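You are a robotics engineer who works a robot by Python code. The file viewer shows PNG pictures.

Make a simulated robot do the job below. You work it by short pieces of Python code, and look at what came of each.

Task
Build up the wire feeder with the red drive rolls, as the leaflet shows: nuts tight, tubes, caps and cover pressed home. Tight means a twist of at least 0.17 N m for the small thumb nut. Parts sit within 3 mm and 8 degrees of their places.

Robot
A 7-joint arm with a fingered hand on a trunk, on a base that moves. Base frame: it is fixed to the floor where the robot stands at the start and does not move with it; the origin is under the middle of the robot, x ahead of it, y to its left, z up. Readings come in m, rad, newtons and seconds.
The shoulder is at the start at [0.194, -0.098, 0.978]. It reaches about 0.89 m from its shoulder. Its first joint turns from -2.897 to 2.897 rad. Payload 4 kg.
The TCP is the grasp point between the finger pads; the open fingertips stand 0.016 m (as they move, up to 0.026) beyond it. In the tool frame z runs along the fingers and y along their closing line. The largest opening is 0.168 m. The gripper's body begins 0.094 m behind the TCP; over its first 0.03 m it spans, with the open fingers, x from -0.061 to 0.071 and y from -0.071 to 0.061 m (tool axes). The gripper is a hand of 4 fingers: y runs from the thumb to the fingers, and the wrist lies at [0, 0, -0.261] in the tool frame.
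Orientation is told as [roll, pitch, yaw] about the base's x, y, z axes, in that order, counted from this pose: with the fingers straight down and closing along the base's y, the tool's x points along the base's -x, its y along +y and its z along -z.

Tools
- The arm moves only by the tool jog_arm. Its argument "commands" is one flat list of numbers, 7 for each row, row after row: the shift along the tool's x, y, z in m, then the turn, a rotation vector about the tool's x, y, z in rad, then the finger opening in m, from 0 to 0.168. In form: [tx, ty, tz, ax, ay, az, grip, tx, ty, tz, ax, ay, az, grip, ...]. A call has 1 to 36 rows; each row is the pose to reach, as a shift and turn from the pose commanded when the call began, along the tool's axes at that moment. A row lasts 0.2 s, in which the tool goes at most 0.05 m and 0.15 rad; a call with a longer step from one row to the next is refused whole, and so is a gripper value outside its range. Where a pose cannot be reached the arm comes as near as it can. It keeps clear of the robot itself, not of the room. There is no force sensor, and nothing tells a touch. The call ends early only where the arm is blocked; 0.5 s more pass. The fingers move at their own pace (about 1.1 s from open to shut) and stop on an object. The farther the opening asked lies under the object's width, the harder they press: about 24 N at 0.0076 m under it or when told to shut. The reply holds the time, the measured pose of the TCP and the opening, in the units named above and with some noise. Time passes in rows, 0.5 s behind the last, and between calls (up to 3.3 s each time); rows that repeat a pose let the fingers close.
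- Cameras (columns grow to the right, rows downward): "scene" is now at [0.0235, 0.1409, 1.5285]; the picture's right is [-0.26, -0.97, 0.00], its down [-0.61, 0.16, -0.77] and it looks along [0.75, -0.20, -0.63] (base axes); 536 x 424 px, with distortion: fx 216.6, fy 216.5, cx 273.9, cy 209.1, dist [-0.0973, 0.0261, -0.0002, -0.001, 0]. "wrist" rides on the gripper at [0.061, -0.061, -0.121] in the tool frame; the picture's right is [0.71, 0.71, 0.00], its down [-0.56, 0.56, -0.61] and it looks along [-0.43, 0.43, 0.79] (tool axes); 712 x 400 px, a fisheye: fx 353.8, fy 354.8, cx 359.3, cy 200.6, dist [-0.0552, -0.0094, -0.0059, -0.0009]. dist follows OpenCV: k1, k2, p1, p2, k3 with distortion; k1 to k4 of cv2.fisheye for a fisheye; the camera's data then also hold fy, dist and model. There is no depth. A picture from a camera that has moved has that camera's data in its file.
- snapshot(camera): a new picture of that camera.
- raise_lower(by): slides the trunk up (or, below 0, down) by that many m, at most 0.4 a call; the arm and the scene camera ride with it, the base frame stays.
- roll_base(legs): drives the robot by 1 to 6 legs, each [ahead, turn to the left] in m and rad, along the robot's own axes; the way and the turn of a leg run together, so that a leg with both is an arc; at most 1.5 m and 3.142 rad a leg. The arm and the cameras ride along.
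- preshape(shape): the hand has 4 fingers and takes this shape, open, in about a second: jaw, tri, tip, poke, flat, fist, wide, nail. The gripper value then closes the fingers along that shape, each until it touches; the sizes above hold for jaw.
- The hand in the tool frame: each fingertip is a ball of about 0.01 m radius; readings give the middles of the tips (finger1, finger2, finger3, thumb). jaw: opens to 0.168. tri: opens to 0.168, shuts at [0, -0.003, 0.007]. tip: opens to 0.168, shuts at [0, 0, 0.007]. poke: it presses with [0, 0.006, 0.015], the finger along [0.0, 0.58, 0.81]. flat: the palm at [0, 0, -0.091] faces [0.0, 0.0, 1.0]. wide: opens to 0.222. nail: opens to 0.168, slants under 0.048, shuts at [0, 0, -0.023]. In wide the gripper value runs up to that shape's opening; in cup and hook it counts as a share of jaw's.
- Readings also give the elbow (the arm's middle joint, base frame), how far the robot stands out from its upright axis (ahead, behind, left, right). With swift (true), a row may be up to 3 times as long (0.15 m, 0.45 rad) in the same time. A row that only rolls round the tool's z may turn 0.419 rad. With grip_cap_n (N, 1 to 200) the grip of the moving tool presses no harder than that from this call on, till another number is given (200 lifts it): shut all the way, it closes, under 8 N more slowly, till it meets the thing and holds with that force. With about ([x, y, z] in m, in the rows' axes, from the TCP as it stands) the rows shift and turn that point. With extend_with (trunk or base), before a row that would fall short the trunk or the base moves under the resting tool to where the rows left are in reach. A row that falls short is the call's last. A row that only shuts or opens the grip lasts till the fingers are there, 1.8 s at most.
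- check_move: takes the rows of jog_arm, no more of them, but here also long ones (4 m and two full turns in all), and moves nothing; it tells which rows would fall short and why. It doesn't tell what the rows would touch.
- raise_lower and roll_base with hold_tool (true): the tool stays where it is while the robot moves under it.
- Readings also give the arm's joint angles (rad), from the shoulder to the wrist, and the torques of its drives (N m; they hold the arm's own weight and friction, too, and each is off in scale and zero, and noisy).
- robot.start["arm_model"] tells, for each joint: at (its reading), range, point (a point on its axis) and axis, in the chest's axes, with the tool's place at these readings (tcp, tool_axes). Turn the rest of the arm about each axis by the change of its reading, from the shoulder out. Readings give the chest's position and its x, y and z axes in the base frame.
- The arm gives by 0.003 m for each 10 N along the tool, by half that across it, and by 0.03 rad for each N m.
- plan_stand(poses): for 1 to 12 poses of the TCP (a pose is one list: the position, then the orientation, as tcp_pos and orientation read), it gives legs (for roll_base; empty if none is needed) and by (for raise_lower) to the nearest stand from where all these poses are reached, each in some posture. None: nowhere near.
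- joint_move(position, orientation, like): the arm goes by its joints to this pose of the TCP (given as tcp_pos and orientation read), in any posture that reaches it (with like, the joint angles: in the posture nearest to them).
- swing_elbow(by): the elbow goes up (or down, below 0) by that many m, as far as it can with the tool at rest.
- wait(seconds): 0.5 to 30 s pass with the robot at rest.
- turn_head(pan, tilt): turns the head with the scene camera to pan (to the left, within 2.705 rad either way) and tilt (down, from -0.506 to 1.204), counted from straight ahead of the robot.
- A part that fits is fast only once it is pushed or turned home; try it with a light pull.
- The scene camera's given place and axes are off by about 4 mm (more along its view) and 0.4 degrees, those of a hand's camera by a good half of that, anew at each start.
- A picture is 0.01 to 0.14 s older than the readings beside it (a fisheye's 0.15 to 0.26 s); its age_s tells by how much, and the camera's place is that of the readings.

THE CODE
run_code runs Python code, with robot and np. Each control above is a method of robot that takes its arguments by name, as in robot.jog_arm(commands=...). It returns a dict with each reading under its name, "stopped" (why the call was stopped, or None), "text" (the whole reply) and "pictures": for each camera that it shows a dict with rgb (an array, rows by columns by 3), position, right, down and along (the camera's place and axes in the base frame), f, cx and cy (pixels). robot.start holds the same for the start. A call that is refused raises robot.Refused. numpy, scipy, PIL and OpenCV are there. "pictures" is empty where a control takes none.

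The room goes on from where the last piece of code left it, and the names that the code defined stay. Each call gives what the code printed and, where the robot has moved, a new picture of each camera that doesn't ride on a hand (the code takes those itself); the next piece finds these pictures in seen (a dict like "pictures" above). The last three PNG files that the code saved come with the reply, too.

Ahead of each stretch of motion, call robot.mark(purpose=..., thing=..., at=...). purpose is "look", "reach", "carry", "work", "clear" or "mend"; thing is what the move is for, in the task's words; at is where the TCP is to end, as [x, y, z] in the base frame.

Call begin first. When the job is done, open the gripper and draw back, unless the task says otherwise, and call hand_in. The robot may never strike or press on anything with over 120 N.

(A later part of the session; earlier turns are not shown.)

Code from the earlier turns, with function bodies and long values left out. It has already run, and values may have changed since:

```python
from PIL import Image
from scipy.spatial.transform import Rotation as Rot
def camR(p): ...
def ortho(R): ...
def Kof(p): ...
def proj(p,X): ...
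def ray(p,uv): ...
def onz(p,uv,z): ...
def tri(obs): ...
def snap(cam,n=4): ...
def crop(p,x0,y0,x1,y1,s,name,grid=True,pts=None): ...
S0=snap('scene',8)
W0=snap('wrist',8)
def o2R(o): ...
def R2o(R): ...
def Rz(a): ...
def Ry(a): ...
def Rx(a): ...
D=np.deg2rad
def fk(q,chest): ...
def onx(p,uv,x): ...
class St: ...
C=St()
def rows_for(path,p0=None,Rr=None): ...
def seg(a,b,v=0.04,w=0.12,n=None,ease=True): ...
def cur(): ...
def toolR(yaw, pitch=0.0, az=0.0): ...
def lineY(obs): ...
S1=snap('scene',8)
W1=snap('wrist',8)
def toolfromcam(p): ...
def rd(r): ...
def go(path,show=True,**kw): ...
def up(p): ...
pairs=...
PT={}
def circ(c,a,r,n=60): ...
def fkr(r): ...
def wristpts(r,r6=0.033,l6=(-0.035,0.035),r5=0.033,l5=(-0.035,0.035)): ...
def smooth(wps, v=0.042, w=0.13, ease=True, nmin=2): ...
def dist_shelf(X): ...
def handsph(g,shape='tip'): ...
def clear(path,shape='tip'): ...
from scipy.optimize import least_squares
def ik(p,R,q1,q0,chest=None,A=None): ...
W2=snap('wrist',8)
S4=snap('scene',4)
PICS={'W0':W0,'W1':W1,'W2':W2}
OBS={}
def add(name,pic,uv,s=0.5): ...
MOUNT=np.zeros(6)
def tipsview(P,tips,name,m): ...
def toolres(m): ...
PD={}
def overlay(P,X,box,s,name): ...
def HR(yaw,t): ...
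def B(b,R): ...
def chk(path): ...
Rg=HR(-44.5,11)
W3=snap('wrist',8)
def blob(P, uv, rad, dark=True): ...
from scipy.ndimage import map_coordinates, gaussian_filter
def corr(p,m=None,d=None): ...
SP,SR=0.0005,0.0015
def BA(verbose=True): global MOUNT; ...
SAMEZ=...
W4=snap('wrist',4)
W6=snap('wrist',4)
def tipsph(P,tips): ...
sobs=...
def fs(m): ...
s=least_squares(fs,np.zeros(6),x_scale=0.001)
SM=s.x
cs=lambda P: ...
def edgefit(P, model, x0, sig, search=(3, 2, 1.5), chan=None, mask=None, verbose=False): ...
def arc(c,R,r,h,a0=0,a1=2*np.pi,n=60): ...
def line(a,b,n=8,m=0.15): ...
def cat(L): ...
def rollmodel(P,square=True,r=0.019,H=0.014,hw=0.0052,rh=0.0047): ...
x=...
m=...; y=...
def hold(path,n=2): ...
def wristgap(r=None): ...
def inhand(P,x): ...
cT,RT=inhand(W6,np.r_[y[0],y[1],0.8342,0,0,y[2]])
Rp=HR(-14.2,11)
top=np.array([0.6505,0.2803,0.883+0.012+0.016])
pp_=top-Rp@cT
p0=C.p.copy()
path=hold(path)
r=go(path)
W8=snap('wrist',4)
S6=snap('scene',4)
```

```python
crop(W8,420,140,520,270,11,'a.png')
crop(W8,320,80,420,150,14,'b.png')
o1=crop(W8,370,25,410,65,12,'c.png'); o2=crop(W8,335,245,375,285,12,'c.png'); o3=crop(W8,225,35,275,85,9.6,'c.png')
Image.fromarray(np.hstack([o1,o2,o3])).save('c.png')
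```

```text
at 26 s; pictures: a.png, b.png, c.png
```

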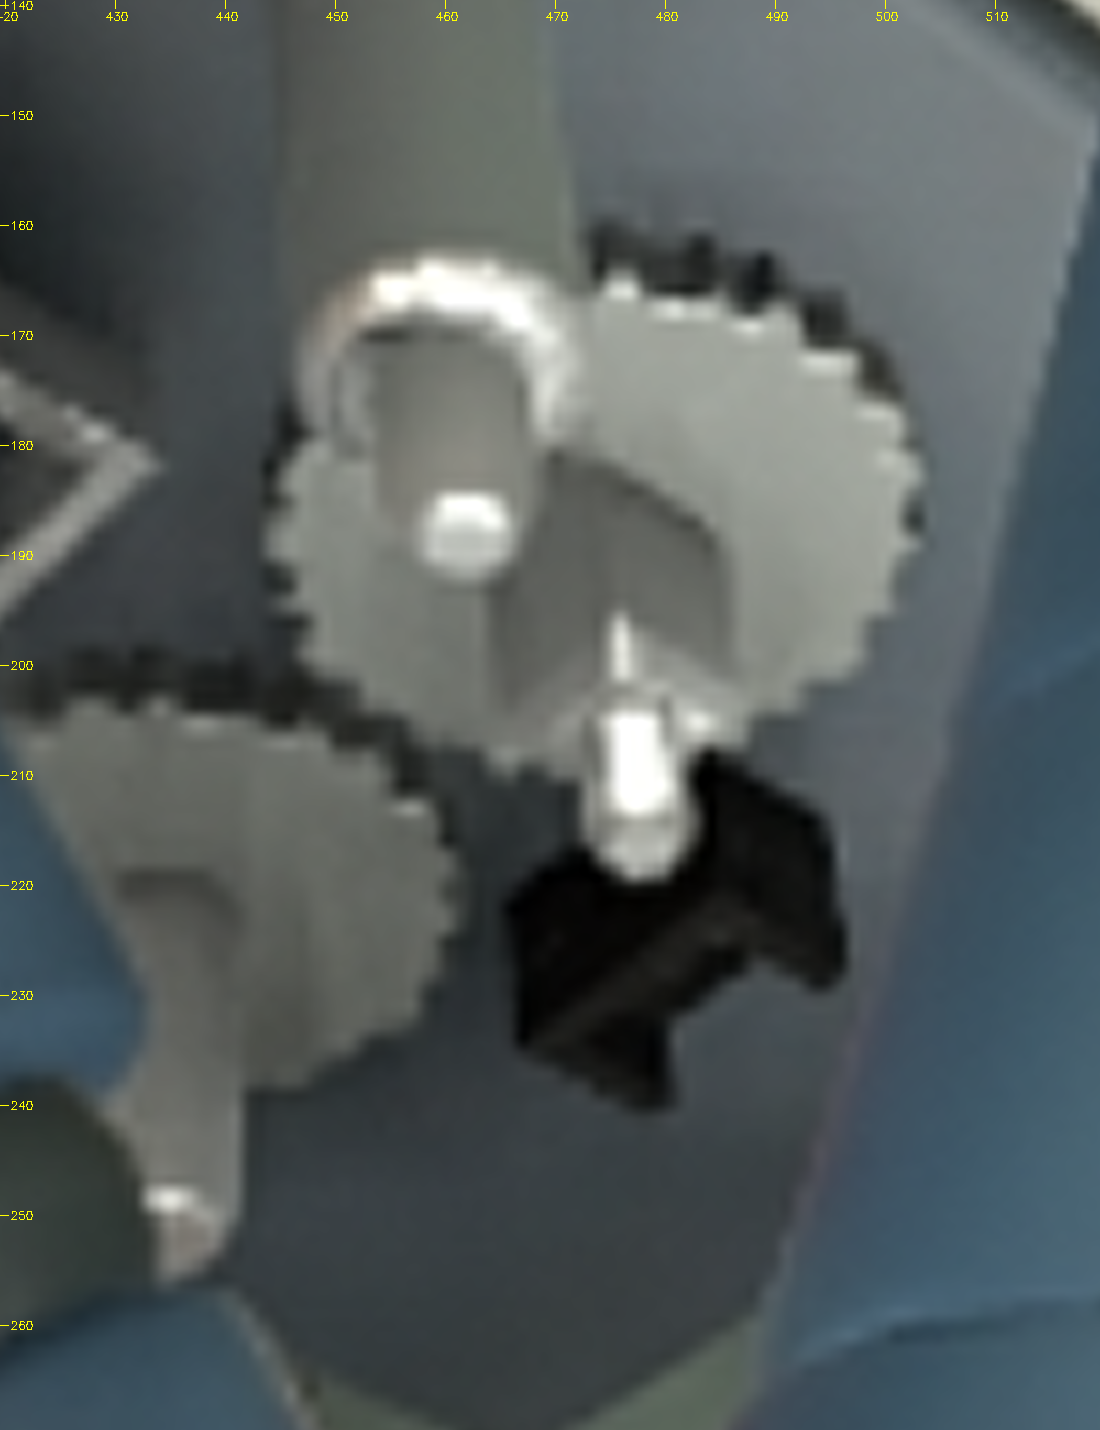

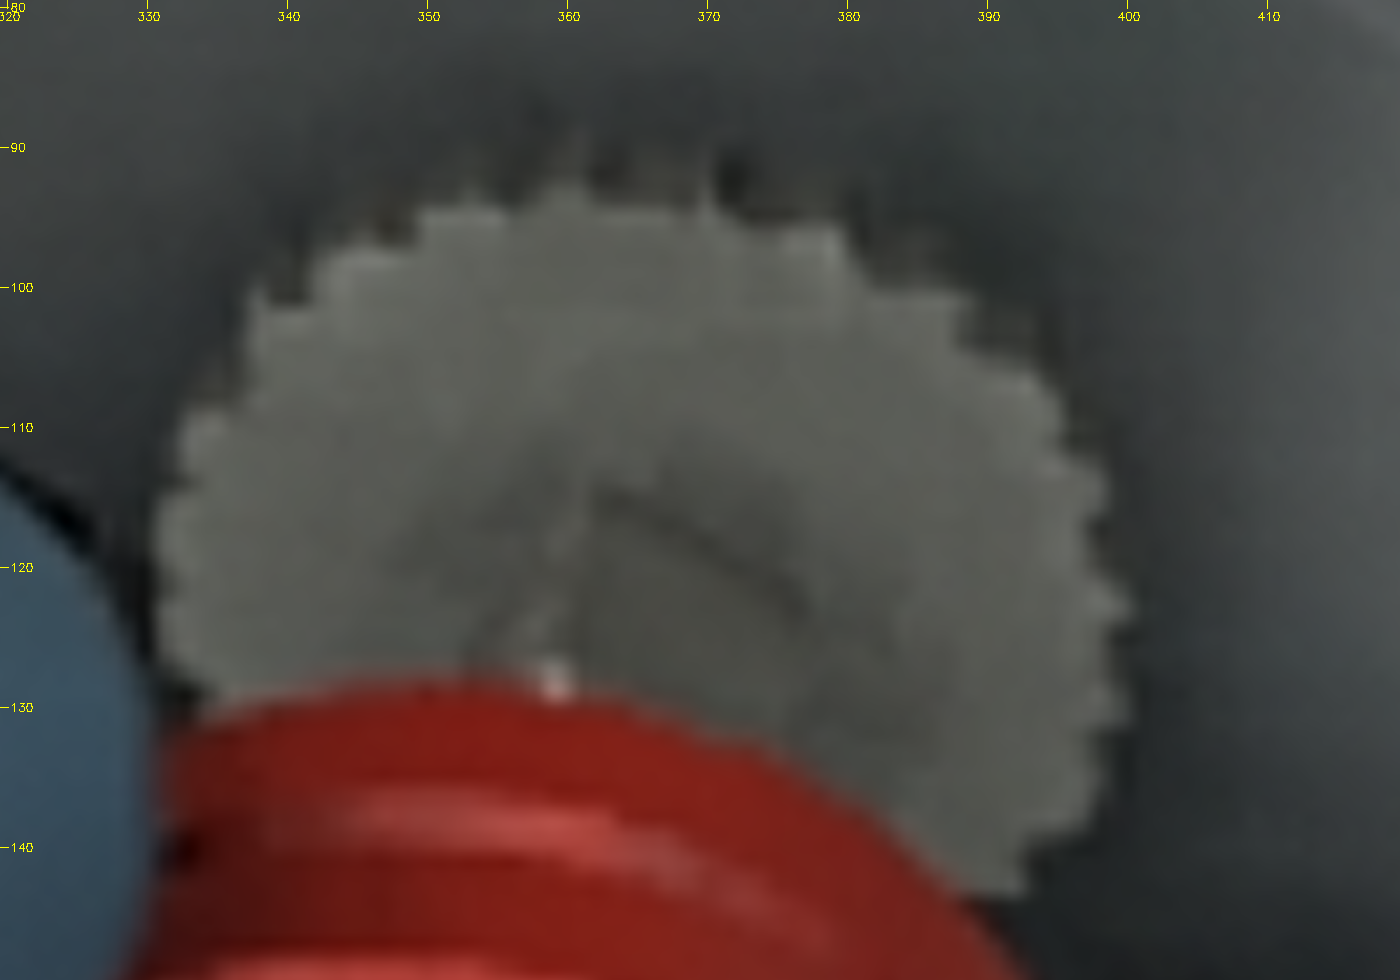

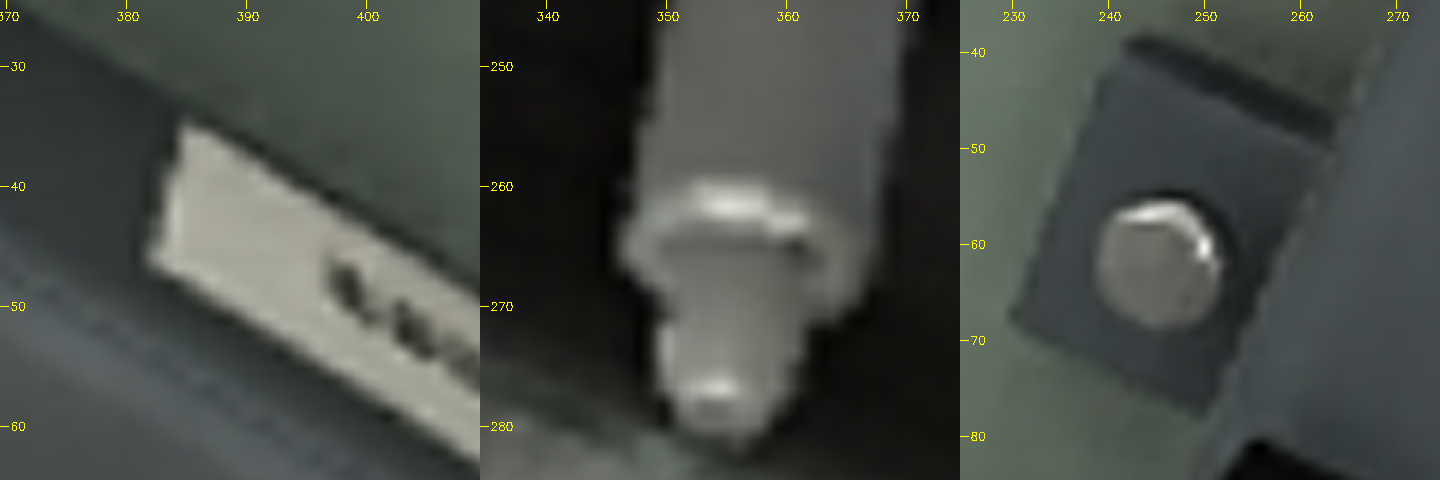

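```python
PICS['W6']=W6; PICS['W8']=W8
LAG={'W2':3.,'W3':3.,'W1':1.5}
for k,uv,s in [('postF',(461.8,189.3),.5),('postB',(354.2,279),.5),('shaftL',(477.7,216.5),.5),('pinL',(435.5,253),1.),('sock2',(434.3,181.7),.5),('lab1',(384.7,34.3),.5),('lab2',(381.5,46.7),.5),('postFsh',(459.7,175),.5),('postBsh',(356.3,266.3),.5)]: add(k,'W8',uv,s)
for k in('postFsh','postBsh'): add(k,'W0',pairs[k][0],.7); add(k,'W1',pairs[k][1],.6)
add('postBsh','W2',(275.7,347.3),.8)
for k,uv,rad,pn in [('nut2',(647.5,116.3),7,'W8'),('red2',(694,97.5),8,'W8'),('blue1',(103,148),12,'W6'),('blue2',(638.5,194),14,'W6'),('nut1',(602,299.5),5,'W6'),('nut2',(668.5,261.5),5,'W6')]:
    u=blob(PICS[pn],uv,rad); print(k,pn,u.round(1),proj(corr(PICS[pn]),PT[k]).round(1)); add(k,pn,u,0.5)
SAMEZ.append(['postFsh','postBsh'])
def BA(verbose=True):
    global MOUNT
    names=[k for k in OBS if len(OBS[k])>=2]; pn=list(PICS)
    X0=np.array([tri([(PICS[a],b[0]) for a,b in OBS[k].items()])[0] for k in names])
    idx={a:[i for i,k in enumerate(names) if a in OBS[k]] for a in pn}
    UV={a:np.array([OBS[names[i]][a][0] for i in idx[a]]) for a in pn}; SG={a:np.array([OBS[names[i]][a][1] for i in idx[a]]) for a in pn}
    groups=[[i for i,k in enumerate(names) if k in g] for g in SAMEZ]
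    lg=np.array([LAG.get(a,1.) for a in pn])[:,None]
    def f(x):
        m=x[:6]; d=x[6:6+6*len(pn)].reshape(-1,6); X=x[6+6*len(pn):].reshape(-1,3)
        res=[m[:3]/0.002,m[3:]/0.005,(d[:,:3]/SP/lg).ravel(),(d[:,3:]/SR/lg).ravel(),toolres(m)]
        for g in groups:
            if len(g)>1: res.append((X[g,2]-X[g,2].mean())/0.0001)
        for j,a in enumerate(pn):
            if not idx[a]: continue
            res.append(((proj(corr(PICS[a],m,d[j]),X[idx[a]])-UV[a])/SG[a][:,None]).ravel())
        return np.concatenate(res)
    s=least_squares(f,np.r_[np.zeros(6+6*len(pn)),X0.ravel()],x_scale=0.001)
    cov=np.linalg.inv(s.jac.T@s.jac); sd=np.sqrt(np.diag(cov))
    MOUNT=s.x[:6]; X=s.x[6+6*len(pn):].reshape(-1,3)
    for j,a in enumerate(pn): PD[a]=s.x[6+6*j:12+6*j]
    print('mount',(MOUNT*1000).round(2),'sd',(sd[:6]*1000).round(2),'rms',np.sqrt(np.mean(s.fun**2)).round(2),toolres(MOUNT).round(1))
    for i,k in enumerate(names):
        PT[k]=X[i]
        if verbose: print(k,X[i].round(4),(sd[6+6*len(pn):].reshape(-1,3)[i]*1000).round(1))
    for a in PD: print(a,(PD[a]*1000).round(2))
    for k in names:
        for a,(uv,s_) in OBS[k].items():
            e=proj(corr(PICS[a],None,PD[a]),PT[k])[0]-uv
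            if np.abs(e).max()>2*s_: print(' res',k,a,e.round(1))
SP,SR=0.0004,0.001
BA()
```

```text
nut2 W8 [647.4 116.2] [[646.6 113.5]]
red2 W8 [693.3  96.3] [[692.7  94. ]]
blue1 W6 [103.1 148.2] [[104.1 146.1]]
blue2 W6 [638.3 193.4] [[639.6 193. ]]
nut1 W6 [602.3 299.5] [[600.4 302.6]]
nut2 W6 [668.3 261.8] [[668.  262.2]]
mount [ 1.7  -0.55 -1.15 -1.92  5.34 -1.74] sd [0.31 0.67 0.82 1.59 1.53 1.58] rms 0.66 [ 0.5  1.4 -0.4  1.2  0.7 -0.6 -0.3 -0.8  0.1  0.6  0.5  0.3 -1.5]
fl_top [0.6131 0.4275 0.8522] [1.3 1.2 1.5]
fl_bot [0.6122 0.428  0.8214] [1.4 1.3 1.8]
shaftR [0.6513 0.281  0.8828] [1.3 0.8 1.4]
shaftL [0.6505 0.3603 0.8828] [1.  1.  1.4]
pinR [0.6903 0.2808 0.8855] [1.6 0.9 1.5]
pinL [0.6897 0.3603 0.8855] [1.4 1.1 1.5]
postF [0.6238 0.3205 0.9083] [1.  0.9 1.4]
postB [0.7185 0.321  0.9083] [1.7 0.9 1.4]
sock1 [0.6598 0.3065 0.8625] [1.  0.6 1.2]
sock2 [0.6597 0.3352 0.8625] [0.9 0.7 1.2]
sock3 [0.6823 0.336  0.8625] [1.  0.7 1.2]
sock4 [0.6826 0.3062 0.8625] [1.  0.7 1.2]
nut1 [0.5788 0.396  0.8359] [0.8 0.6 1.1]
nut2 [0.5289 0.436  0.836 ] [0.8 0.7 1.1]
red2 [0.4731 0.4627 0.8352] [0.8 0.8 1. ]
blue2 [0.4752 0.3572 0.8351] [0.7 0.6 1. ]
white2 [0.4872 0.2845 0.8352] [0.6 0.5 1. ]
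lab1 [0.6118 0.2659 0.8281] [0.8 0.5 1.2]
lab2 [0.6124 0.2657 0.8479] [0.8 0.5 1.2]
lab3 [0.6109 0.3762 0.8281] [1.  0.8 1.2]
lab4 [0.6108 0.3761 0.8479] [0.9 0.8 1.2]
red1 [0.4909 0.2144 0.8351] [0.6 0.5 1. ]
fr_top [0.615  0.2127 0.8522] [1.7 0.6 1.5]
fr_bot [0.6145 0.2124 0.8214] [1.8 0.6 1.8]
blue1 [0.4777 0.0696 0.8352] [0.7 0.6 1. ]
postFsh [0.6238 0.3202 0.8992] [0.9 0.7 1.3]
postBsh [0.7183 0.3209 0.8992] [1.5 0.8 1.3]
W0 [ 0.05 -0.55 -0.02 -0.97 -0.38 -0.67]
W1 [ 0.06  0.78  0.39  0.83 -0.24  3.56]
W2 [ 0.31 -0.29  1.27 -0.24 -1.07 -4.18]
W3 [ 0.45  1.82  1.37 -4.23 -0.86  6.96]
W6 [ 0.33  0.48  0.35  1.38 -0.41 -0.86]
W8 [-0.5  -0.45 -0.8  -0.13  0.17 -0.51]
 res nut1 W1 [ 0.6 -0.2]
 res nut1 W6 [-1.   1.5]
at 26 s; pictures: none, as the robot has not moved
```

```python
def cp(n):
    q=corr(PICS[n],None,PD[n]); q['done']=True; return q
def multifit(items,x0,sig,search=(2.5,2,1.5),verbose=True):
    # items: (picture, model, mask)
    x=np.array(x0,float); ims=[gaussian_filter(P['rgb'].astype(float),(0.7,0.7,0)) for P,_,_ in items]
    qs=[P if P.get('done') else corr(P) for P,_,_ in items]
    for sr in search:
        dat=[]
        for (P,model,mask),im,q in zip(items,ims,qs):
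            X,T=model(x); u=proj(q,X); t=proj(q,X+T*1e-4)-u; t/=np.linalg.norm(t,axis=1)[:,None]; nrm=np.c_[-t[:,1],t[:,0]]
            ds=np.arange(-sr-0.5,sr+0.51,0.1); pts=u[:,None,:]+ds[None,:,None]*nrm[:,None,:]
            prof=np.stack([map_coordinates(im[:,:,c],[pts[...,1],pts[...,0]],order=3,mode='nearest') for c in range(3)],-1)
            g=np.linalg.norm(prof[:,10:]-prof[:,:-10],axis=2); k=g.argmax(1); off=ds[5:-5][k]
            ok=(k>0)&(k<g.shape[1]-1)&(g.max(1)>6)
            if mask is not None: ok&=mask(u)
            dat.append((u+off[:,None]*nrm,nrm,ok))
        def f(y): return np.concatenate([((proj(q,it[1](y)[0])-d[0])*d[1]).sum(1)[d[2]]/0.7 for it,q,d in zip(items,qs,dat)]+[(y-x0)/sig])
        s=least_squares(f,x,loss='cauchy',x_scale=np.minimum(sig,0.001)); x=s.x
    sd=np.sqrt(np.diag(np.linalg.inv(s.jac.T@s.jac)))
    if verbose: print('n',[int(d[2].sum()) for d in dat],'med',np.median(np.abs(s.fun)).round(2)*0.7)
    return x,sd
def FP(x,u,v,z): # feeder frame -> base
    return np.r_[x[:2]+Rz(x[2])[:2,:2]@np.array([u,v]),z]
def gears(which):
    def m(x):
        return cat([arc(FP(x,su*x[4],sv*x[5],x[3]),np.eye(3),x[6],0,a0,a1,int(90*(a1-a0)/6.28)) for su,sv,a0,a1 in which])
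    return m
F=2*np.pi
mask8=lambda u: (np.hypot(u[:,0]-351,(u[:,1]-172)*1.05)>50)&(u[:,0]>331)&~((u[:,0]>443)&(u[:,0]<474)&(u[:,1]<182))&~((u[:,0]>470)&(u[:,0]<486)&(u[:,1]>200))&~((u[:,0]<443)&(u[:,1]>190+(u[:,0]-400)*0.6))
items=[(cp('W8'),gears([(-1,-1,0,F),(-1,1,0,F),(1,1,0,F)]),mask8),(cp('W1'),gears([(-1,-1,0,F),(-1,1,0,F),(1,1,0,F),(1,-1,0,F)]),None),(cp('W2'),gears([(-1,-1,0,F),(-1,1,1.5,4.2)]),lambda u:u[:,1]<322),(cp('W0'),gears([(-1,-1,0,F),(1,1,0,F),(1,-1,0,F)]),None)]
FX,sd=multifit(items,np.array([0.671,0.3207,D(0.4),0.859,0.0197,0.0397,0.0188]),np.array([.003,.003,.02,.004,.001,.001,.002]))
print(FX.round(4),np.rad2deg(FX[2]),(sd*1000).round(2))
shR=FP(FX,-FX[4],-FX[5],FX[3]); print('shaft R',shR)
# only W8, right gear alone
x1,sd=multifit([(cp('W8'),lambda x:arc(np.r_[x,FX[3]],np.eye(3),FX[6],0,n=120),mask8)],shR[:2],np.array([.003,.003])); print(x1,sd)
RD=dict(r=0.0189,H=0.0162,hw=0.0053)
def fitroll(P,cT,RT,square=True,free=True,show=True,sigz=0.001):
    pp,RR=toolfromcam(PICS[P]) if isinstance(P,str) else toolfromcam(P)
    q=cp(P) if isinstance(P,str) else P
    c=pp+RR@cT; R=RR@RT; rv=np.cross([0,0,1],R[:,2]); yaw=np.arctan2(R[1,0],R[0,0])
    x0=np.r_[c,rv[0],rv[1],yaw]
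    x,sd=edgefit(q,rollmodel(q,square,**RD),x0,np.array([.003,.003,.003,.1,.1,.2]),verbose=show)
    if show: print('roll top',x[:3].round(4),'tilt,yaw',np.rad2deg(x[3:]).round(2),'vs pred',((x-x0)[:3]*1000).round(2))
    return x
xa=fitroll('W6',cT,RT); xb=fitroll('W8',cT,RT)
def sq(c,yaw,hw,h):
    k=[c+Rz(yaw)@np.array([sx*hw,sy*hw,h]) for sx,sy in((1,1),(-1,1),(-1,-1),(1,-1))]
    return np.vstack([line(k[i],k[(i+1)%4],10,0)[0] for i in range(4)])
shL=FP(FX,-FX[4],FX[5],FX[3])
X=np.vstack([items[0][1](FX)[0],sq(shR,FX[2],0.005,0),sq(shL,FX[2],0.005,0),sq(shL,FX[2],0.005,0.013),rollmodel(cp('W8'),True,**RD)(xb)[0]])
o=crop(W8,295,80,515,245,7,'a.png',pts=proj(cp('W8'),X))
```

```text
n [155, 350, 117, 237] med 0.21
[0.6716 0.3208 0.0072 0.8595 0.0204 0.0398 0.0188] 0.41485209510185234 [0.13 0.08 1.35 0.14 0.06 0.06 0.04]
shaft R [0.65156634 0.28085507 0.85945383]
n [68] med 0.5389999999999999
[0.6516488  0.28106805] [0.00014808 0.0001132 ]
n 125 / 134 med res px 0.16
roll top [0.4907 0.213  0.8358] tilt,yaw [-0.36  0.49 60.02] vs pred [-0.68  0.75  1.63]
n 122 / 134 med res px 0.19
roll top [0.6495 0.2797 0.9114] tilt,yaw [-0.67 -0.15 89.98] vs pred [-1.73 -0.74  0.65]
at 26 s; pictures: a.png
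```

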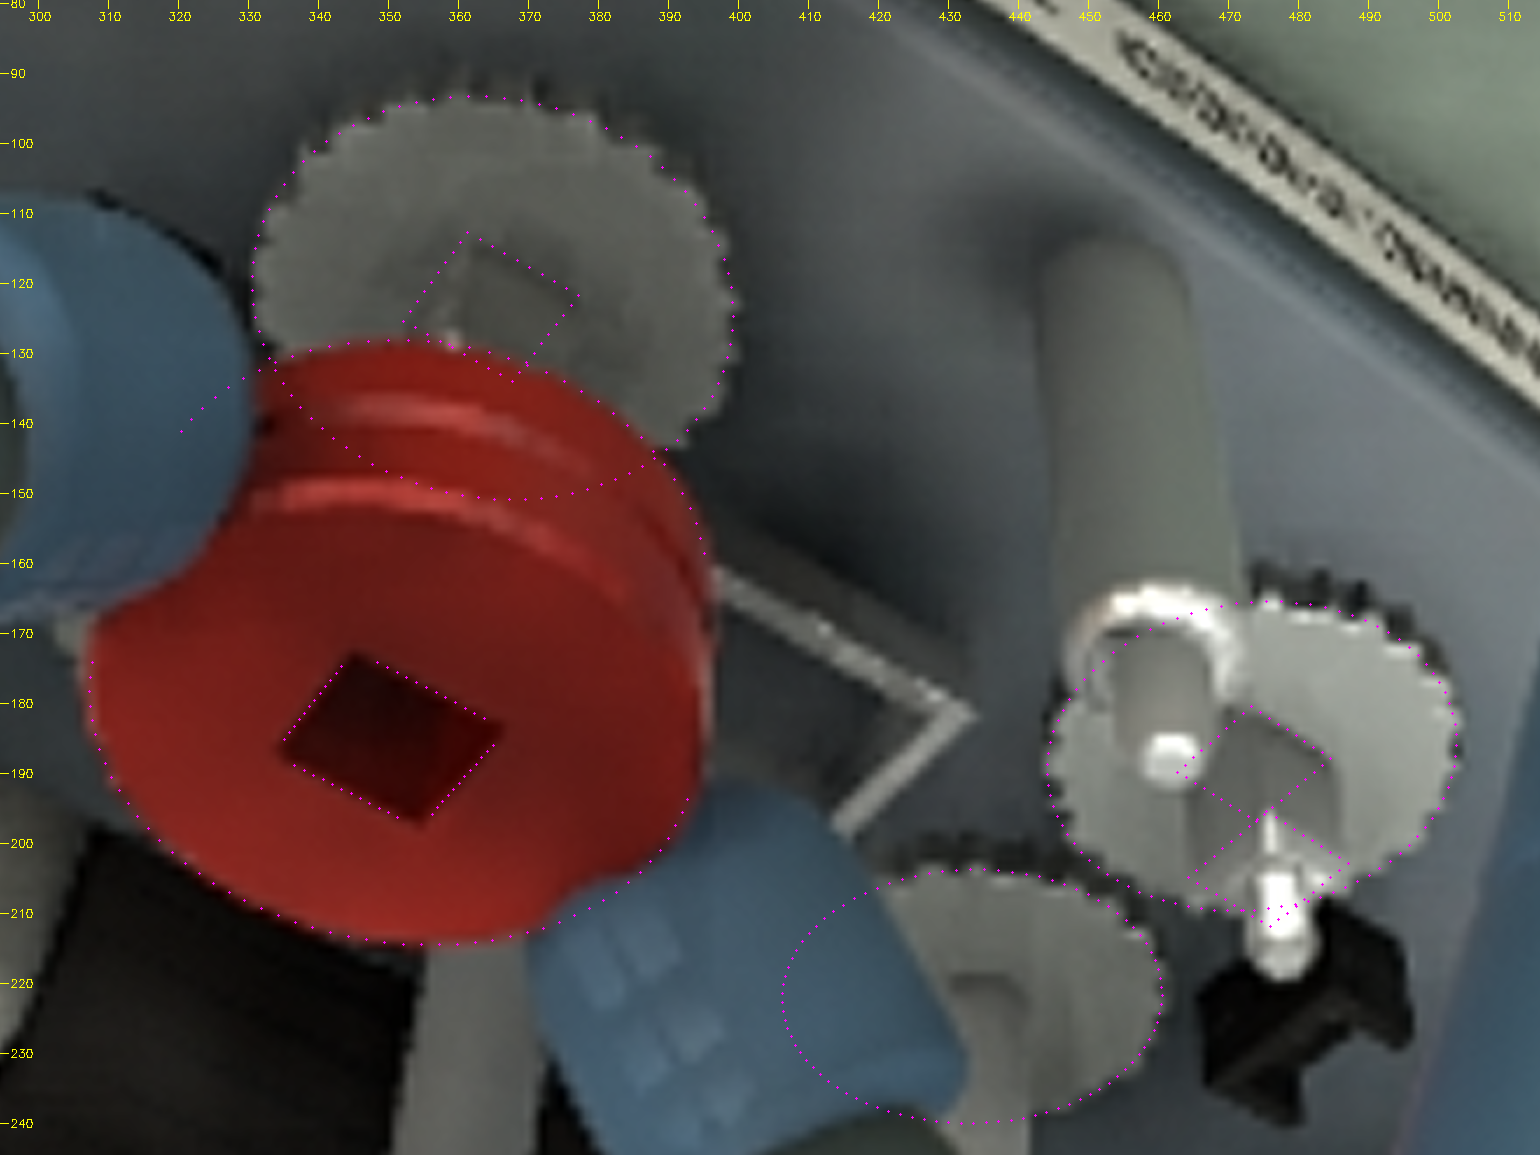

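```python
def feederpose(P,items,sig=0.002):
    # where the known feeder shows in this picture: returns a corrected camera
    pass
def quick(name,box=(260,80,480,280),s=6,pts=None,fn='a.png'):
    P=snap('wrist',4); globals()[name]=P
    crop(P,*box,s,fn,pts=None if pts is None else proj(corr(P),pts)); return P
d=np.array([0.0016,0.0010,0]); p1=C.p+d
Rp=HR(-13.9,11)
path=smooth([cur(),(p1-[0,0,0.012],Rp,0.032)],v=0.008,ease=False)+seg((p1-[0,0,0.012],Rp,0.032),(p1-[0,0,0.0243],Rp,0.032),v=0.004)
path=hold(path,1); chk(path); print(len(path))
r=go(path); print(r['fingertips'],wristgap())
P=quick('W9'); print(toolfromcam(P)[0]-C.p)
cT,RT=inhand(W6,np.r_[0.4912,0.2129,0.8352,0,0,D(60.1)])
x=fitroll(P,cT,RT)
X=np.vstack([items[0][1](FX)[0],rollmodel(corr(P),True,**RD)(x)[0]])
o=overlay(P,X,(280,100,530,290),6,'a.png')
```

```text
7
t 27.6 tcp [0.6499 0.2824 0.8903] err mm [0.4 0.3 1.2] rot err deg [ 0.01 -0.18 -0.24] w 0.0421 
 q [0.815, -1.477, 0.419, 1.785, 0.229, 0.81, -0.791] tau [0.05, 0.08, -13.4, -6.17, 0.44, -0.22, 0.07] trunk [-0.541, 0.049]
[[0.0971, -0.0005, 0.0048], [0.0004, 0.0245, 0.0054], [-0.0976, -0.0003, 0.0046], [0.0003, -0.027, 0.0048]] 0.0198
[-6.38579782e-04 -8.35280168e-05  6.45278445e-04]
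n 123 / 134 med res px 0.11
roll top [0.6503 0.281  0.8887] tilt,yaw [-1.000e-02  1.300e-01  9.018e+01] vs pred [-0.71 -0.73  0.36]
at 28 s; pictures: scene, a.png
```

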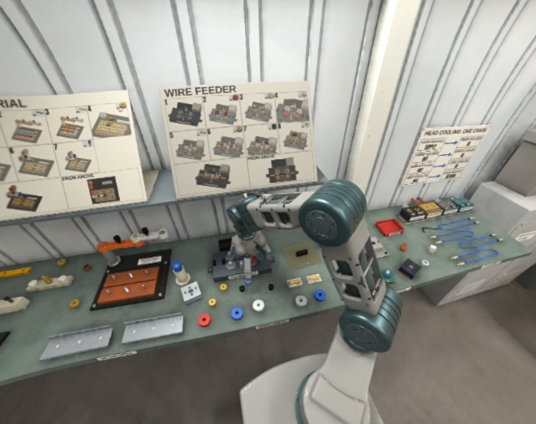

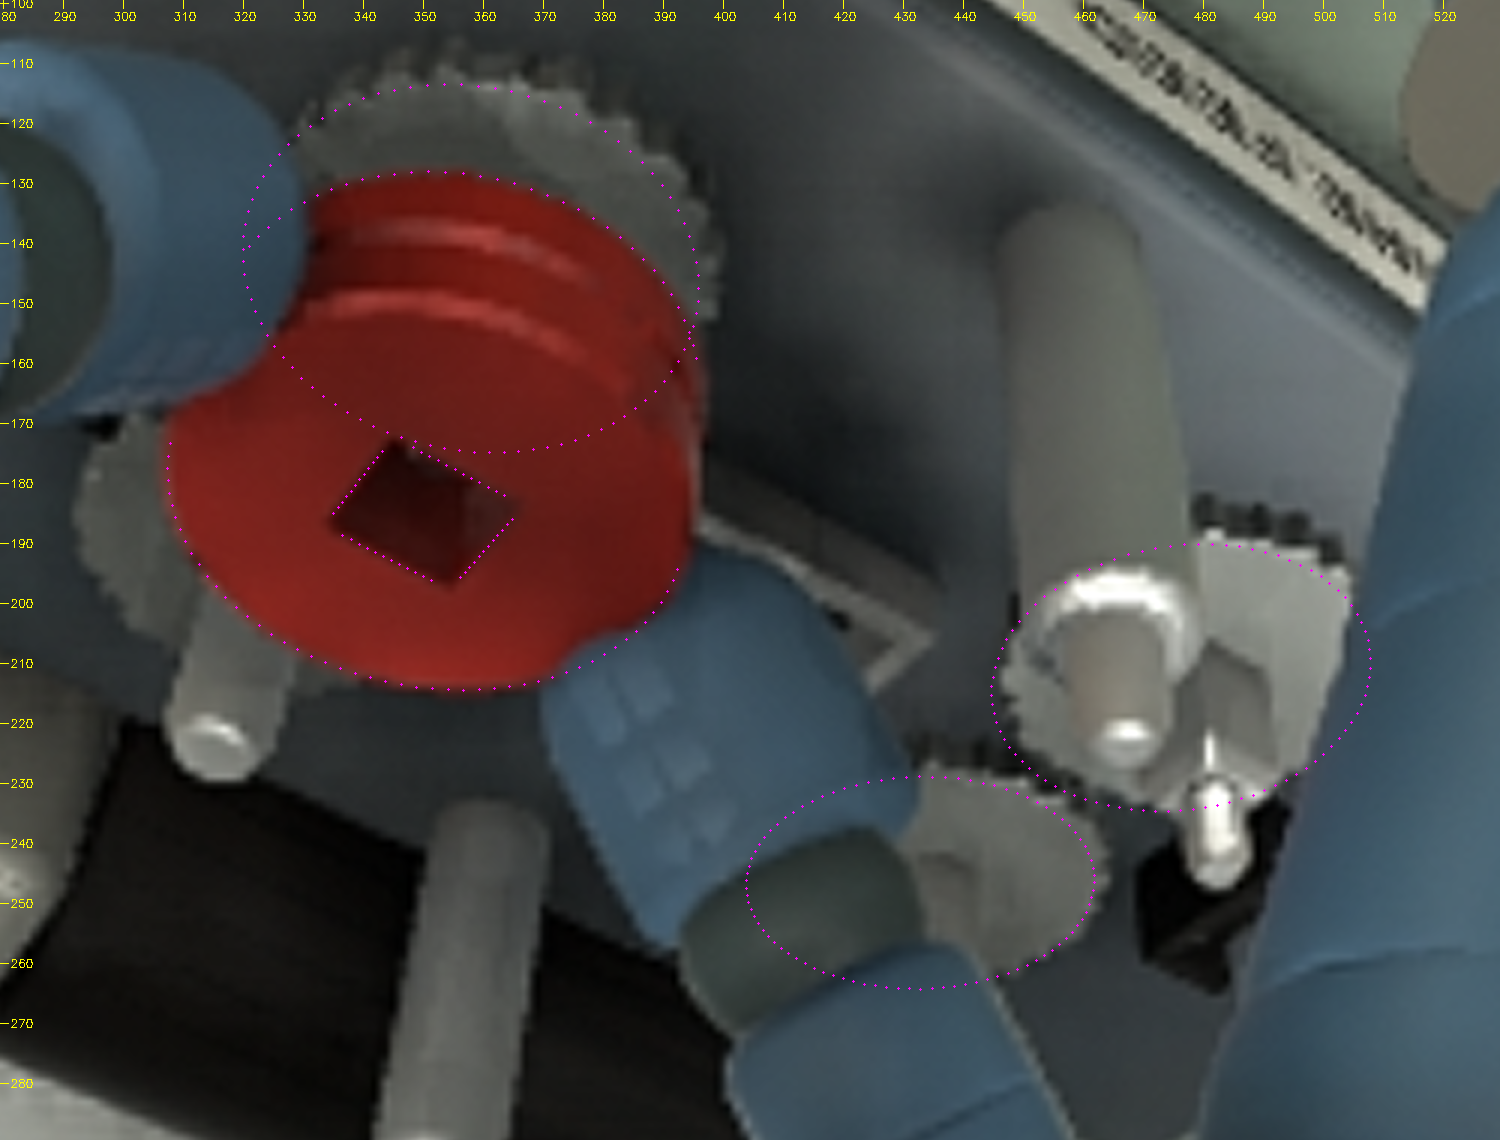

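```python
p1=C.p+[0.0,0.0003,0]
path=[(p1-[0,0,dz],Rp,0.032) for dz in(0.002,0.0045,0.0075,0.011)]
r=go(hold(path,1)); print(r['fingertips'])
P=quick('W10'); print(toolfromcam(P)[0]-C.p)
x=fitroll(P,cT,RT)
X=np.vstack([items[0][1](FX)[0],rollmodel(corr(P),True,**RD)(x)[0]])
o=overlay(P,X,(280,100,530,290),6,'a.png')
```

```text
t 28.7 tcp [0.6487 0.2835 0.8772] err mm [-0.8  1.1 -0.9] rot err deg [ 0.01 -0.18 -0.24] w 0.0421 
 q [0.815, -1.478, 0.44, 1.798, 0.222, 0.777, -0.78] tau [0.74, -0.51, -13.52, -5.57, 0.32, 0.04, 0.06] trunk [-0.541, 0.049]
[[0.0971, -0.0005, 0.0048], [0.0004, 0.0245, 0.0054], [-0.0976, -0.0003, 0.0046], [0.0003, -0.027, 0.0048]]
[-1.52022900e-04  5.84967197e-04  2.18070986e-05]
n 119 / 134 med res px 0.23
roll top [0.6504 0.2817 0.8778] tilt,yaw [-0.65  1.08 89.28] vs pred [-1.12 -0.96  1.08]
at 29 s; pictures: scene, a.png
```

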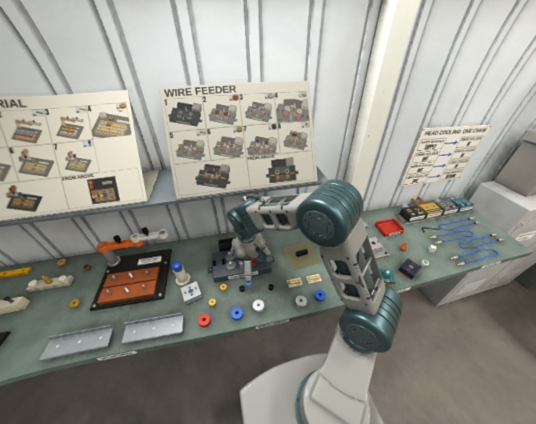

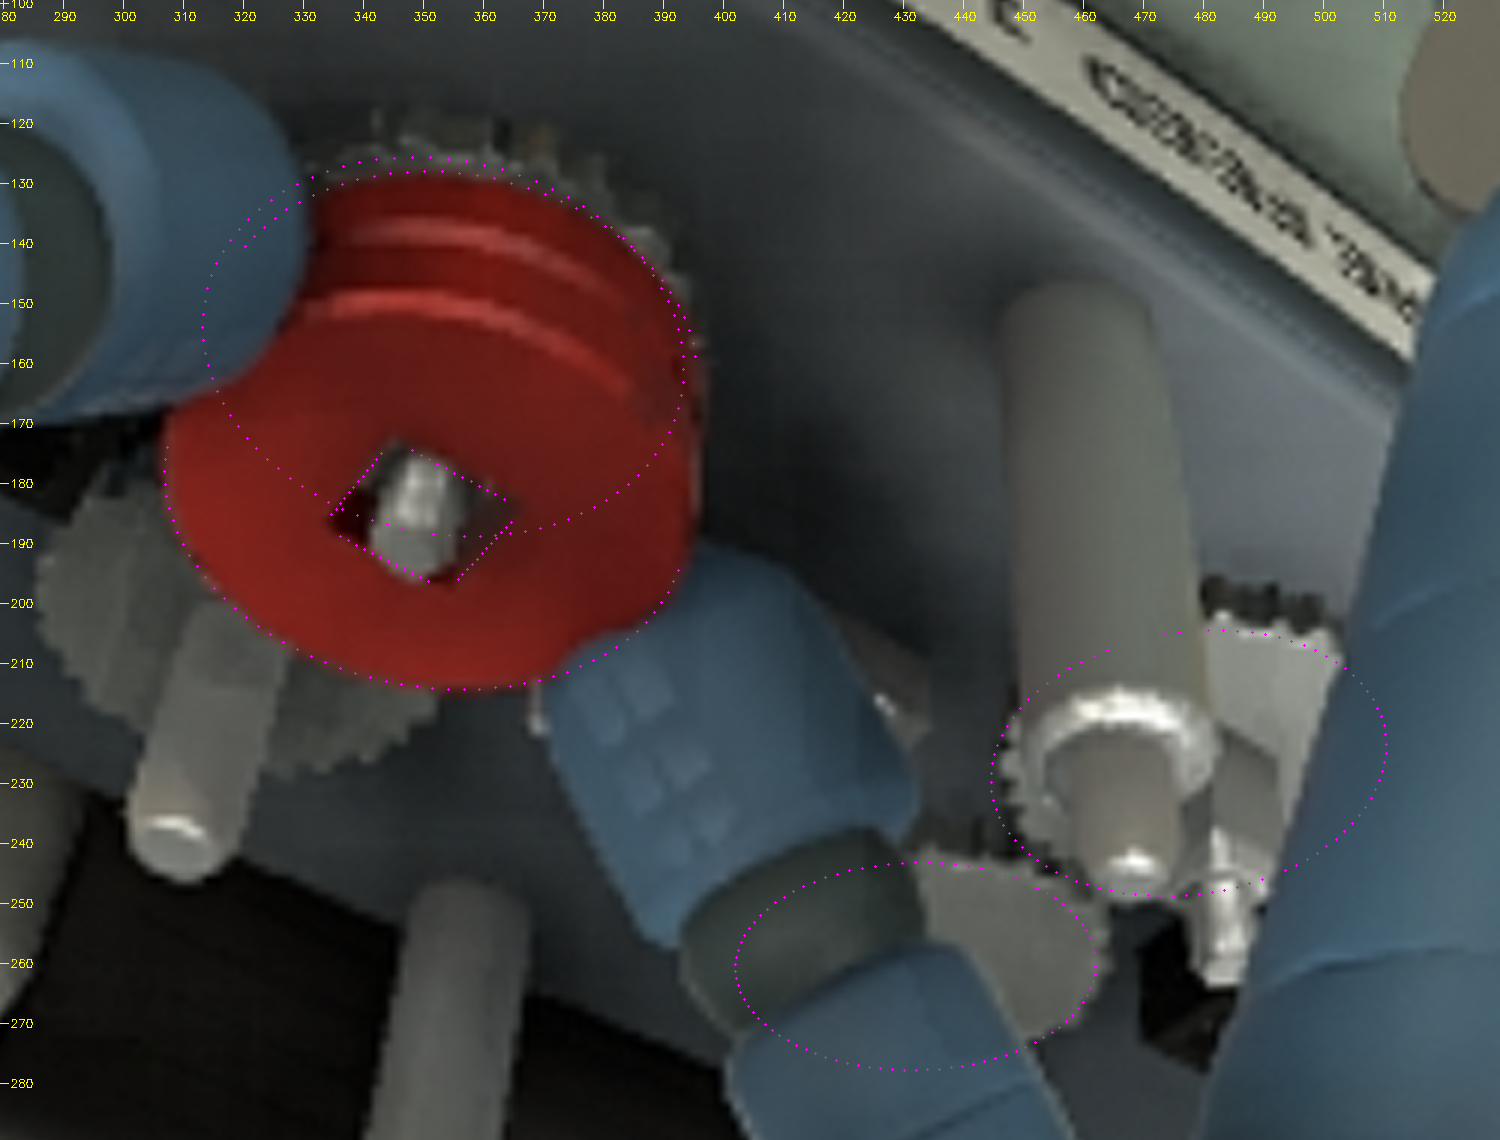

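```python
for n in('W0','W1','W8'):
    q=cp(n); res=[]
    for y0 in range(0,90,15):
        m=lambda y: tuple(a[-48:] for a in rollmodel(q,True,**RD)(np.r_[y[0],y[1],0.8352,0,0,y[2]]))
        y_,sd=edgefit(q,m,np.r_[PT['red2'][:2],D(y0)],np.array([.002,.002,.5]),search=(2,1.5,1.5)); res.append(round(np.rad2deg(y_[2])%90,1))
    print(n,res)
print(onz(cp('W1'),[(385,168.5),(418,189),(395.5,217.5),(359,201)],0.85).round(3),onz(cp('W1'),[(366,226)],0.822).round(3),onz(cp('W1'),[(474,144),(444,165)],0.825).round(3))
print(tri([(cp('W1'),(367,271)),(cp('W8'),(611,325))]),tri([(cp('W1'),(388.5,195)),(cp('W8'),(643,209))]))
```

```text
W0 [np.float64(89.9), np.float64(89.8), np.float64(1.8), np.float64(12.6), np.float64(88.1), np.float64(89.8)]
W1 [np.float64(5.6), np.float64(88.9), np.float64(5.0), np.float64(9.5), np.float64(5.2), np.float64(88.6)]
W8 [np.float64(3.0), np.float64(3.1), np.float64(3.4), np.float64(25.2), np.float64(89.0), np.float64(3.5)]
[[0.553 0.47  0.85 ]
 [0.541 0.523 0.85 ]
 [0.593 0.542 0.85 ]
 [0.611 0.487 0.85 ]] [[0.65  0.546 0.822]] [[0.449 0.532 0.825]
 [0.499 0.532 0.825]]
(array([0.64954786, 0.54471457, 0.91168477]), [7.420961232839743e-05, 7.420961232858627e-05]) (array([0.57611608, 0.50561183, 0.84886967]), [0.0002994025818851519, 0.00029940258188519095])
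at 29 s; pictures: none, as the robot has not moved
```

```python
robot.mark(purpose='clear',thing='red drive roll',at=list(C.p+[0,0,0.04]))
p1=C.p-[0,0,0.0008]
r=go([(p1,Rp,0.032),(p1,Rp,0.047)]); print(r['fingertips'])
Rg=HR(-52,12); b=np.array([0.4731,0.4627,0.8305])
path=smooth([cur(),(p1+[0,0,0.025],Rp,0.047),(p1+[-0.025,0.01,0.055],HR(-18,11),0.05),(np.array([0.50,0.44,0.905]),HR(-45,12),0.052),(B(b+[0,0,0.022],Rg),Rg,0.052)],v=0.035)
path=hold(path); chk(path); print(len(path),clear(path).min())
robot.mark(purpose='reach',thing='second red drive roll',at=list(B(b,Rg)))
r=go(path); print(r['fingertips'])
P=quick('W11',(0,0,712,400),2)
pp,RR=toolfromcam(P); print(pp-C.p)
x=fitroll(P,RR.T@(PT['red2']-pp),RR.T@Rz(D(2.5)))
o=overlay(P,rollmodel(corr(P),True,**RD)(x)[0],(280,80,440,240),6,'b.png')
```

```text
t 29.6 tcp [0.6486 0.2835 0.8774] err mm [-0.9  1.1  0.1] rot err deg [ 0.01 -0.18 -0.24] w 0.0457 
 q [0.815, -1.478, 0.442, 1.798, 0.22, 0.777, -0.78] tau [0.31, 0.08, -12.59, -5.69, 0.2, -0.21, 0.05] trunk [-0.541, 0.049]
[[0.0971, -0.0005, 0.0048], [-0.0004, 0.0271, 0.0038], [-0.0976, -0.0003, 0.0046], [0.0004, -0.029, 0.0059]]
13 0.02
t 32.4 tcp [0.473  0.4666 0.8601] err mm [0.8 2.8 0.8] rot err deg [ 0.07 -0.23  0.25] w 0.0526 
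 q [0.463, -1.773, 0.592, 1.641, 0.319, 1.019, 0.426] tau [0.55, -0.08, -14.2, -5.13, 0.36, 0.14, 0.01] trunk [-0.541, 0.049]
[[0.1243, 0.0001, -0.0115], [0.0, 0.0342, 0.0059], [-0.1237, 0.0001, -0.0135], [-0.0003, -0.0352, 0.0073]]
[0.0011049  0.00145605 0.00059695]
n 134 / 134 med res px 0.2
roll top [0.4711 0.461  0.837 ] tilt,yaw [0.43 1.24 1.8 ] vs pred [-2.01 -1.72  1.88]
at 32 s; pictures: scene, a.png, b.png
```

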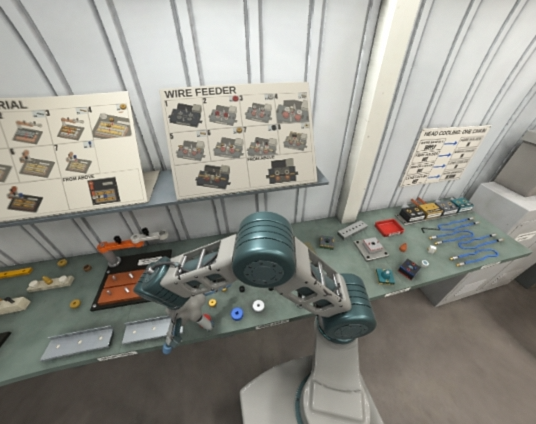

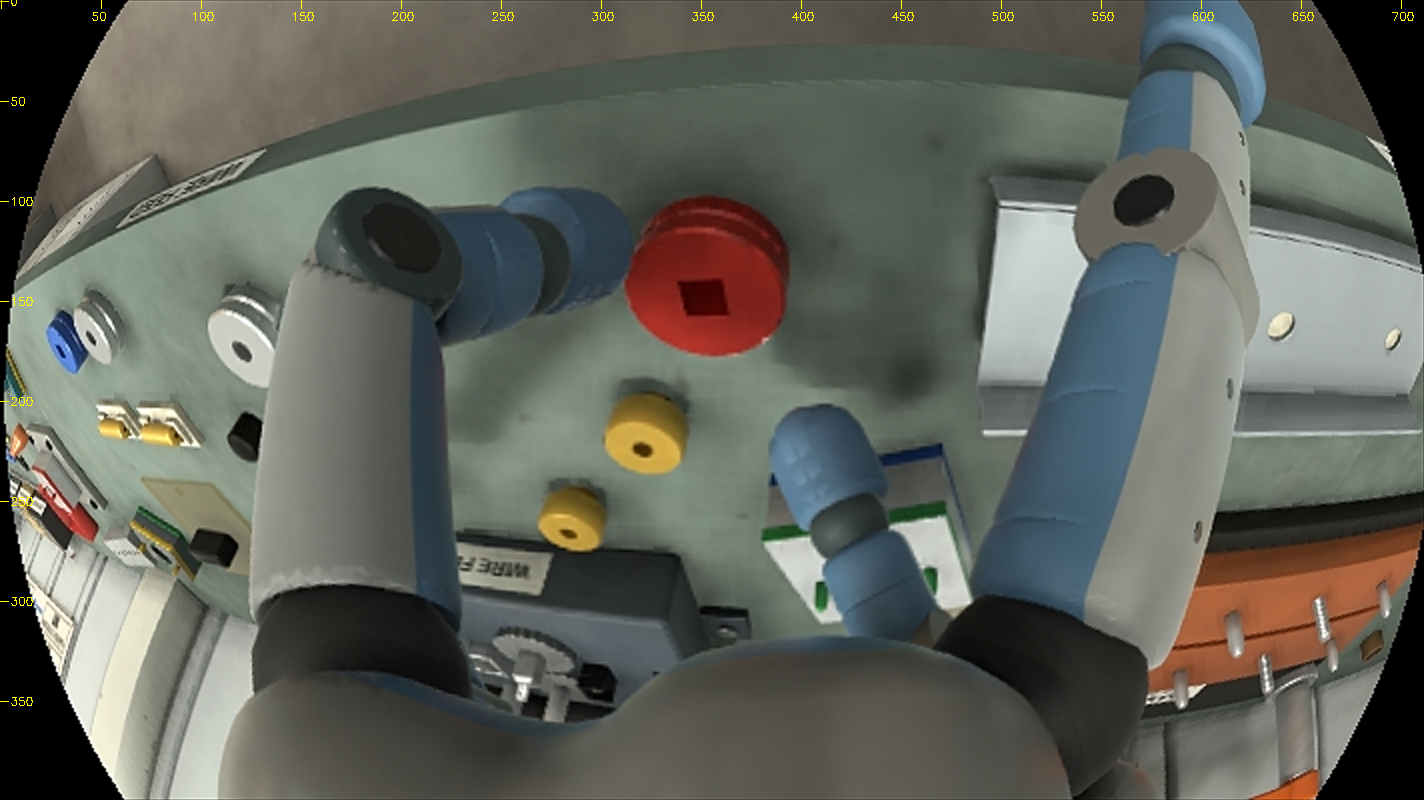

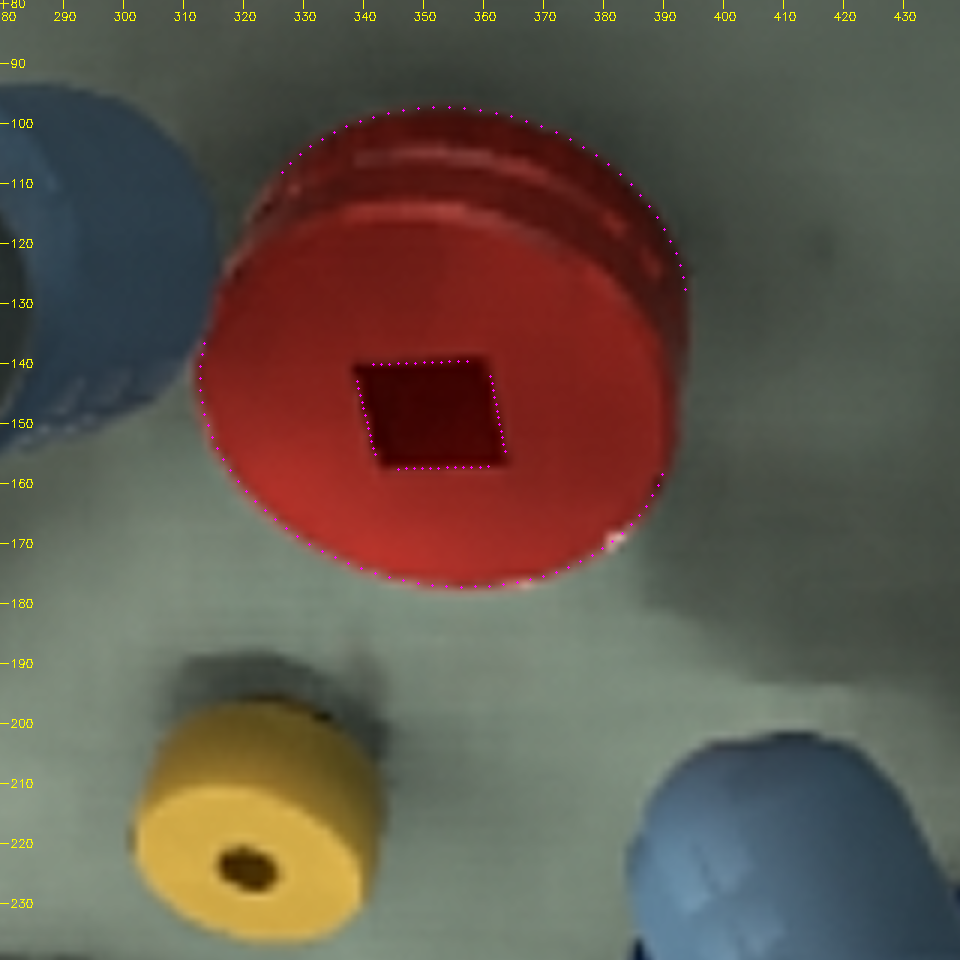

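```python
def quick(name,box=(260,80,480,280),s=6,pts=None,fn='a.png'):
    P=snap('wrist',4); P['cmd']=cur(); globals()[name]=P
    if fn: crop(P,*box,s,fn,pts=None if pts is None else proj(corr(P),pts))
    return P
W11['cmd']=cur()
def rel(P,X): return np.array(X)-(toolfromcam(P)[0]-P['cmd'][0])
def toz(P,X,z):
    o=corr(P)['position']; return o+(X-o)*(z-o[2])/(X[2]-o[2])
c=rel(W11,toz(W11,x[:3],0.8361)); print(c)
b=np.r_[c[:2],0.8305]; pg=B(b,Rg)
cT=Rg.T@(np.r_[c[:2],0.8355]-pg); RT=Rg.T@Rz(x[5])
Rp=HR(-52+90-1.8+0.4,12)
top=np.r_[shL[:2],0.883+0.010+0.016]; pp_=top-Rp@cT
robot.mark(purpose='reach',thing='second red drive roll',at=list(pg))
path=smooth([cur(),(B(b+[0,0,0.008],Rg),Rg,0.052),(pg,Rg,0.052)],v=0.012); chk(path)
path2=smooth([(pg,Rg,0.032),(pg+[0,0,0.035],Rg,0.032),(np.array([0.53,0.42,0.925]),HR(-15,12),0.032),(pp_+[-0.02,0,0.008],HR(30,12),0.032),(pp_,Rp,0.032)],v=0.035,w=0.14)
chk(path+path2); print(len(path2),clear(path2).min())
r=go(path+[(pg,Rg,0.052),(pg,Rg,0.032)],grip_cap_n=14); print(r['fingertips'])
robot.mark(purpose='carry',thing='second red drive roll',at=list(pp_-[0,0,0.033]))
r=go(hold(path2)); print(r['fingertips'],wristgap())
P=quick('W12',(0,0,712,400),2); print(toolfromcam(P)[0]-C.p)
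x=fitroll(P,cT,RT)
X=np.vstack([gears([(-1,-1,0,F),(-1,1,0,F),(1,1,0,F),(1,-1,0,F)])(FX)[0],rollmodel(corr(P),True,**RD)(x)[0]])
o=overlay(P,X,(220,20,480,240),6,'b.png')
```

```text
[0.47071917 0.45927525 0.83550305]
14 0.015
t 34.2 tcp [0.4692 0.4622 0.8364] err mm [-0.6  1.8 -0.9] rot err deg [-0.09 -0.21 -0.23] w 0.0437 
 q [0.478, -1.785, 0.63, 1.667, 0.286, 0.962, 0.468] tau [0.02, 0.16, -14.85, -5.53, 0.58, 0.39, -0.01] trunk [-0.547, 0.043]
[[0.1136, 0.0002, -0.0043], [0.0, 0.0269, 0.0039], [-0.1134, -0.0001, -0.0048], [-0.0003, -0.026, 0.0042]]
t 37.7 tcp [0.6501 0.361  0.91  ] err mm [ 0.3  1.4 -0.8] rot err deg [-0.05 -0.22  0.03] w 0.043 
 q [0.684, -1.358, 0.396, 1.749, 0.028, 0.787, -1.513] tau [0.03, 0.21, -13.17, -6.91, 0.23, -0.33, 0.1] trunk [-0.547, 0.043]
[[0.1088, 0.0009, 0.0003], [-0.0005, 0.0247, 0.0042], [-0.0981, 0.0006, 0.0049], [0.0001, -0.0275, 0.004]] 0.0118
[-0.00011148 -0.00031763 -0.0022017 ]
n 125 / 134 med res px 0.23
roll top [0.6504 0.3592 0.9078] tilt,yaw [-0.5  -0.6  91.89] vs pred [-0.52 -1.    0.99]
at 38 s; pictures: scene, a.png, b.png
```

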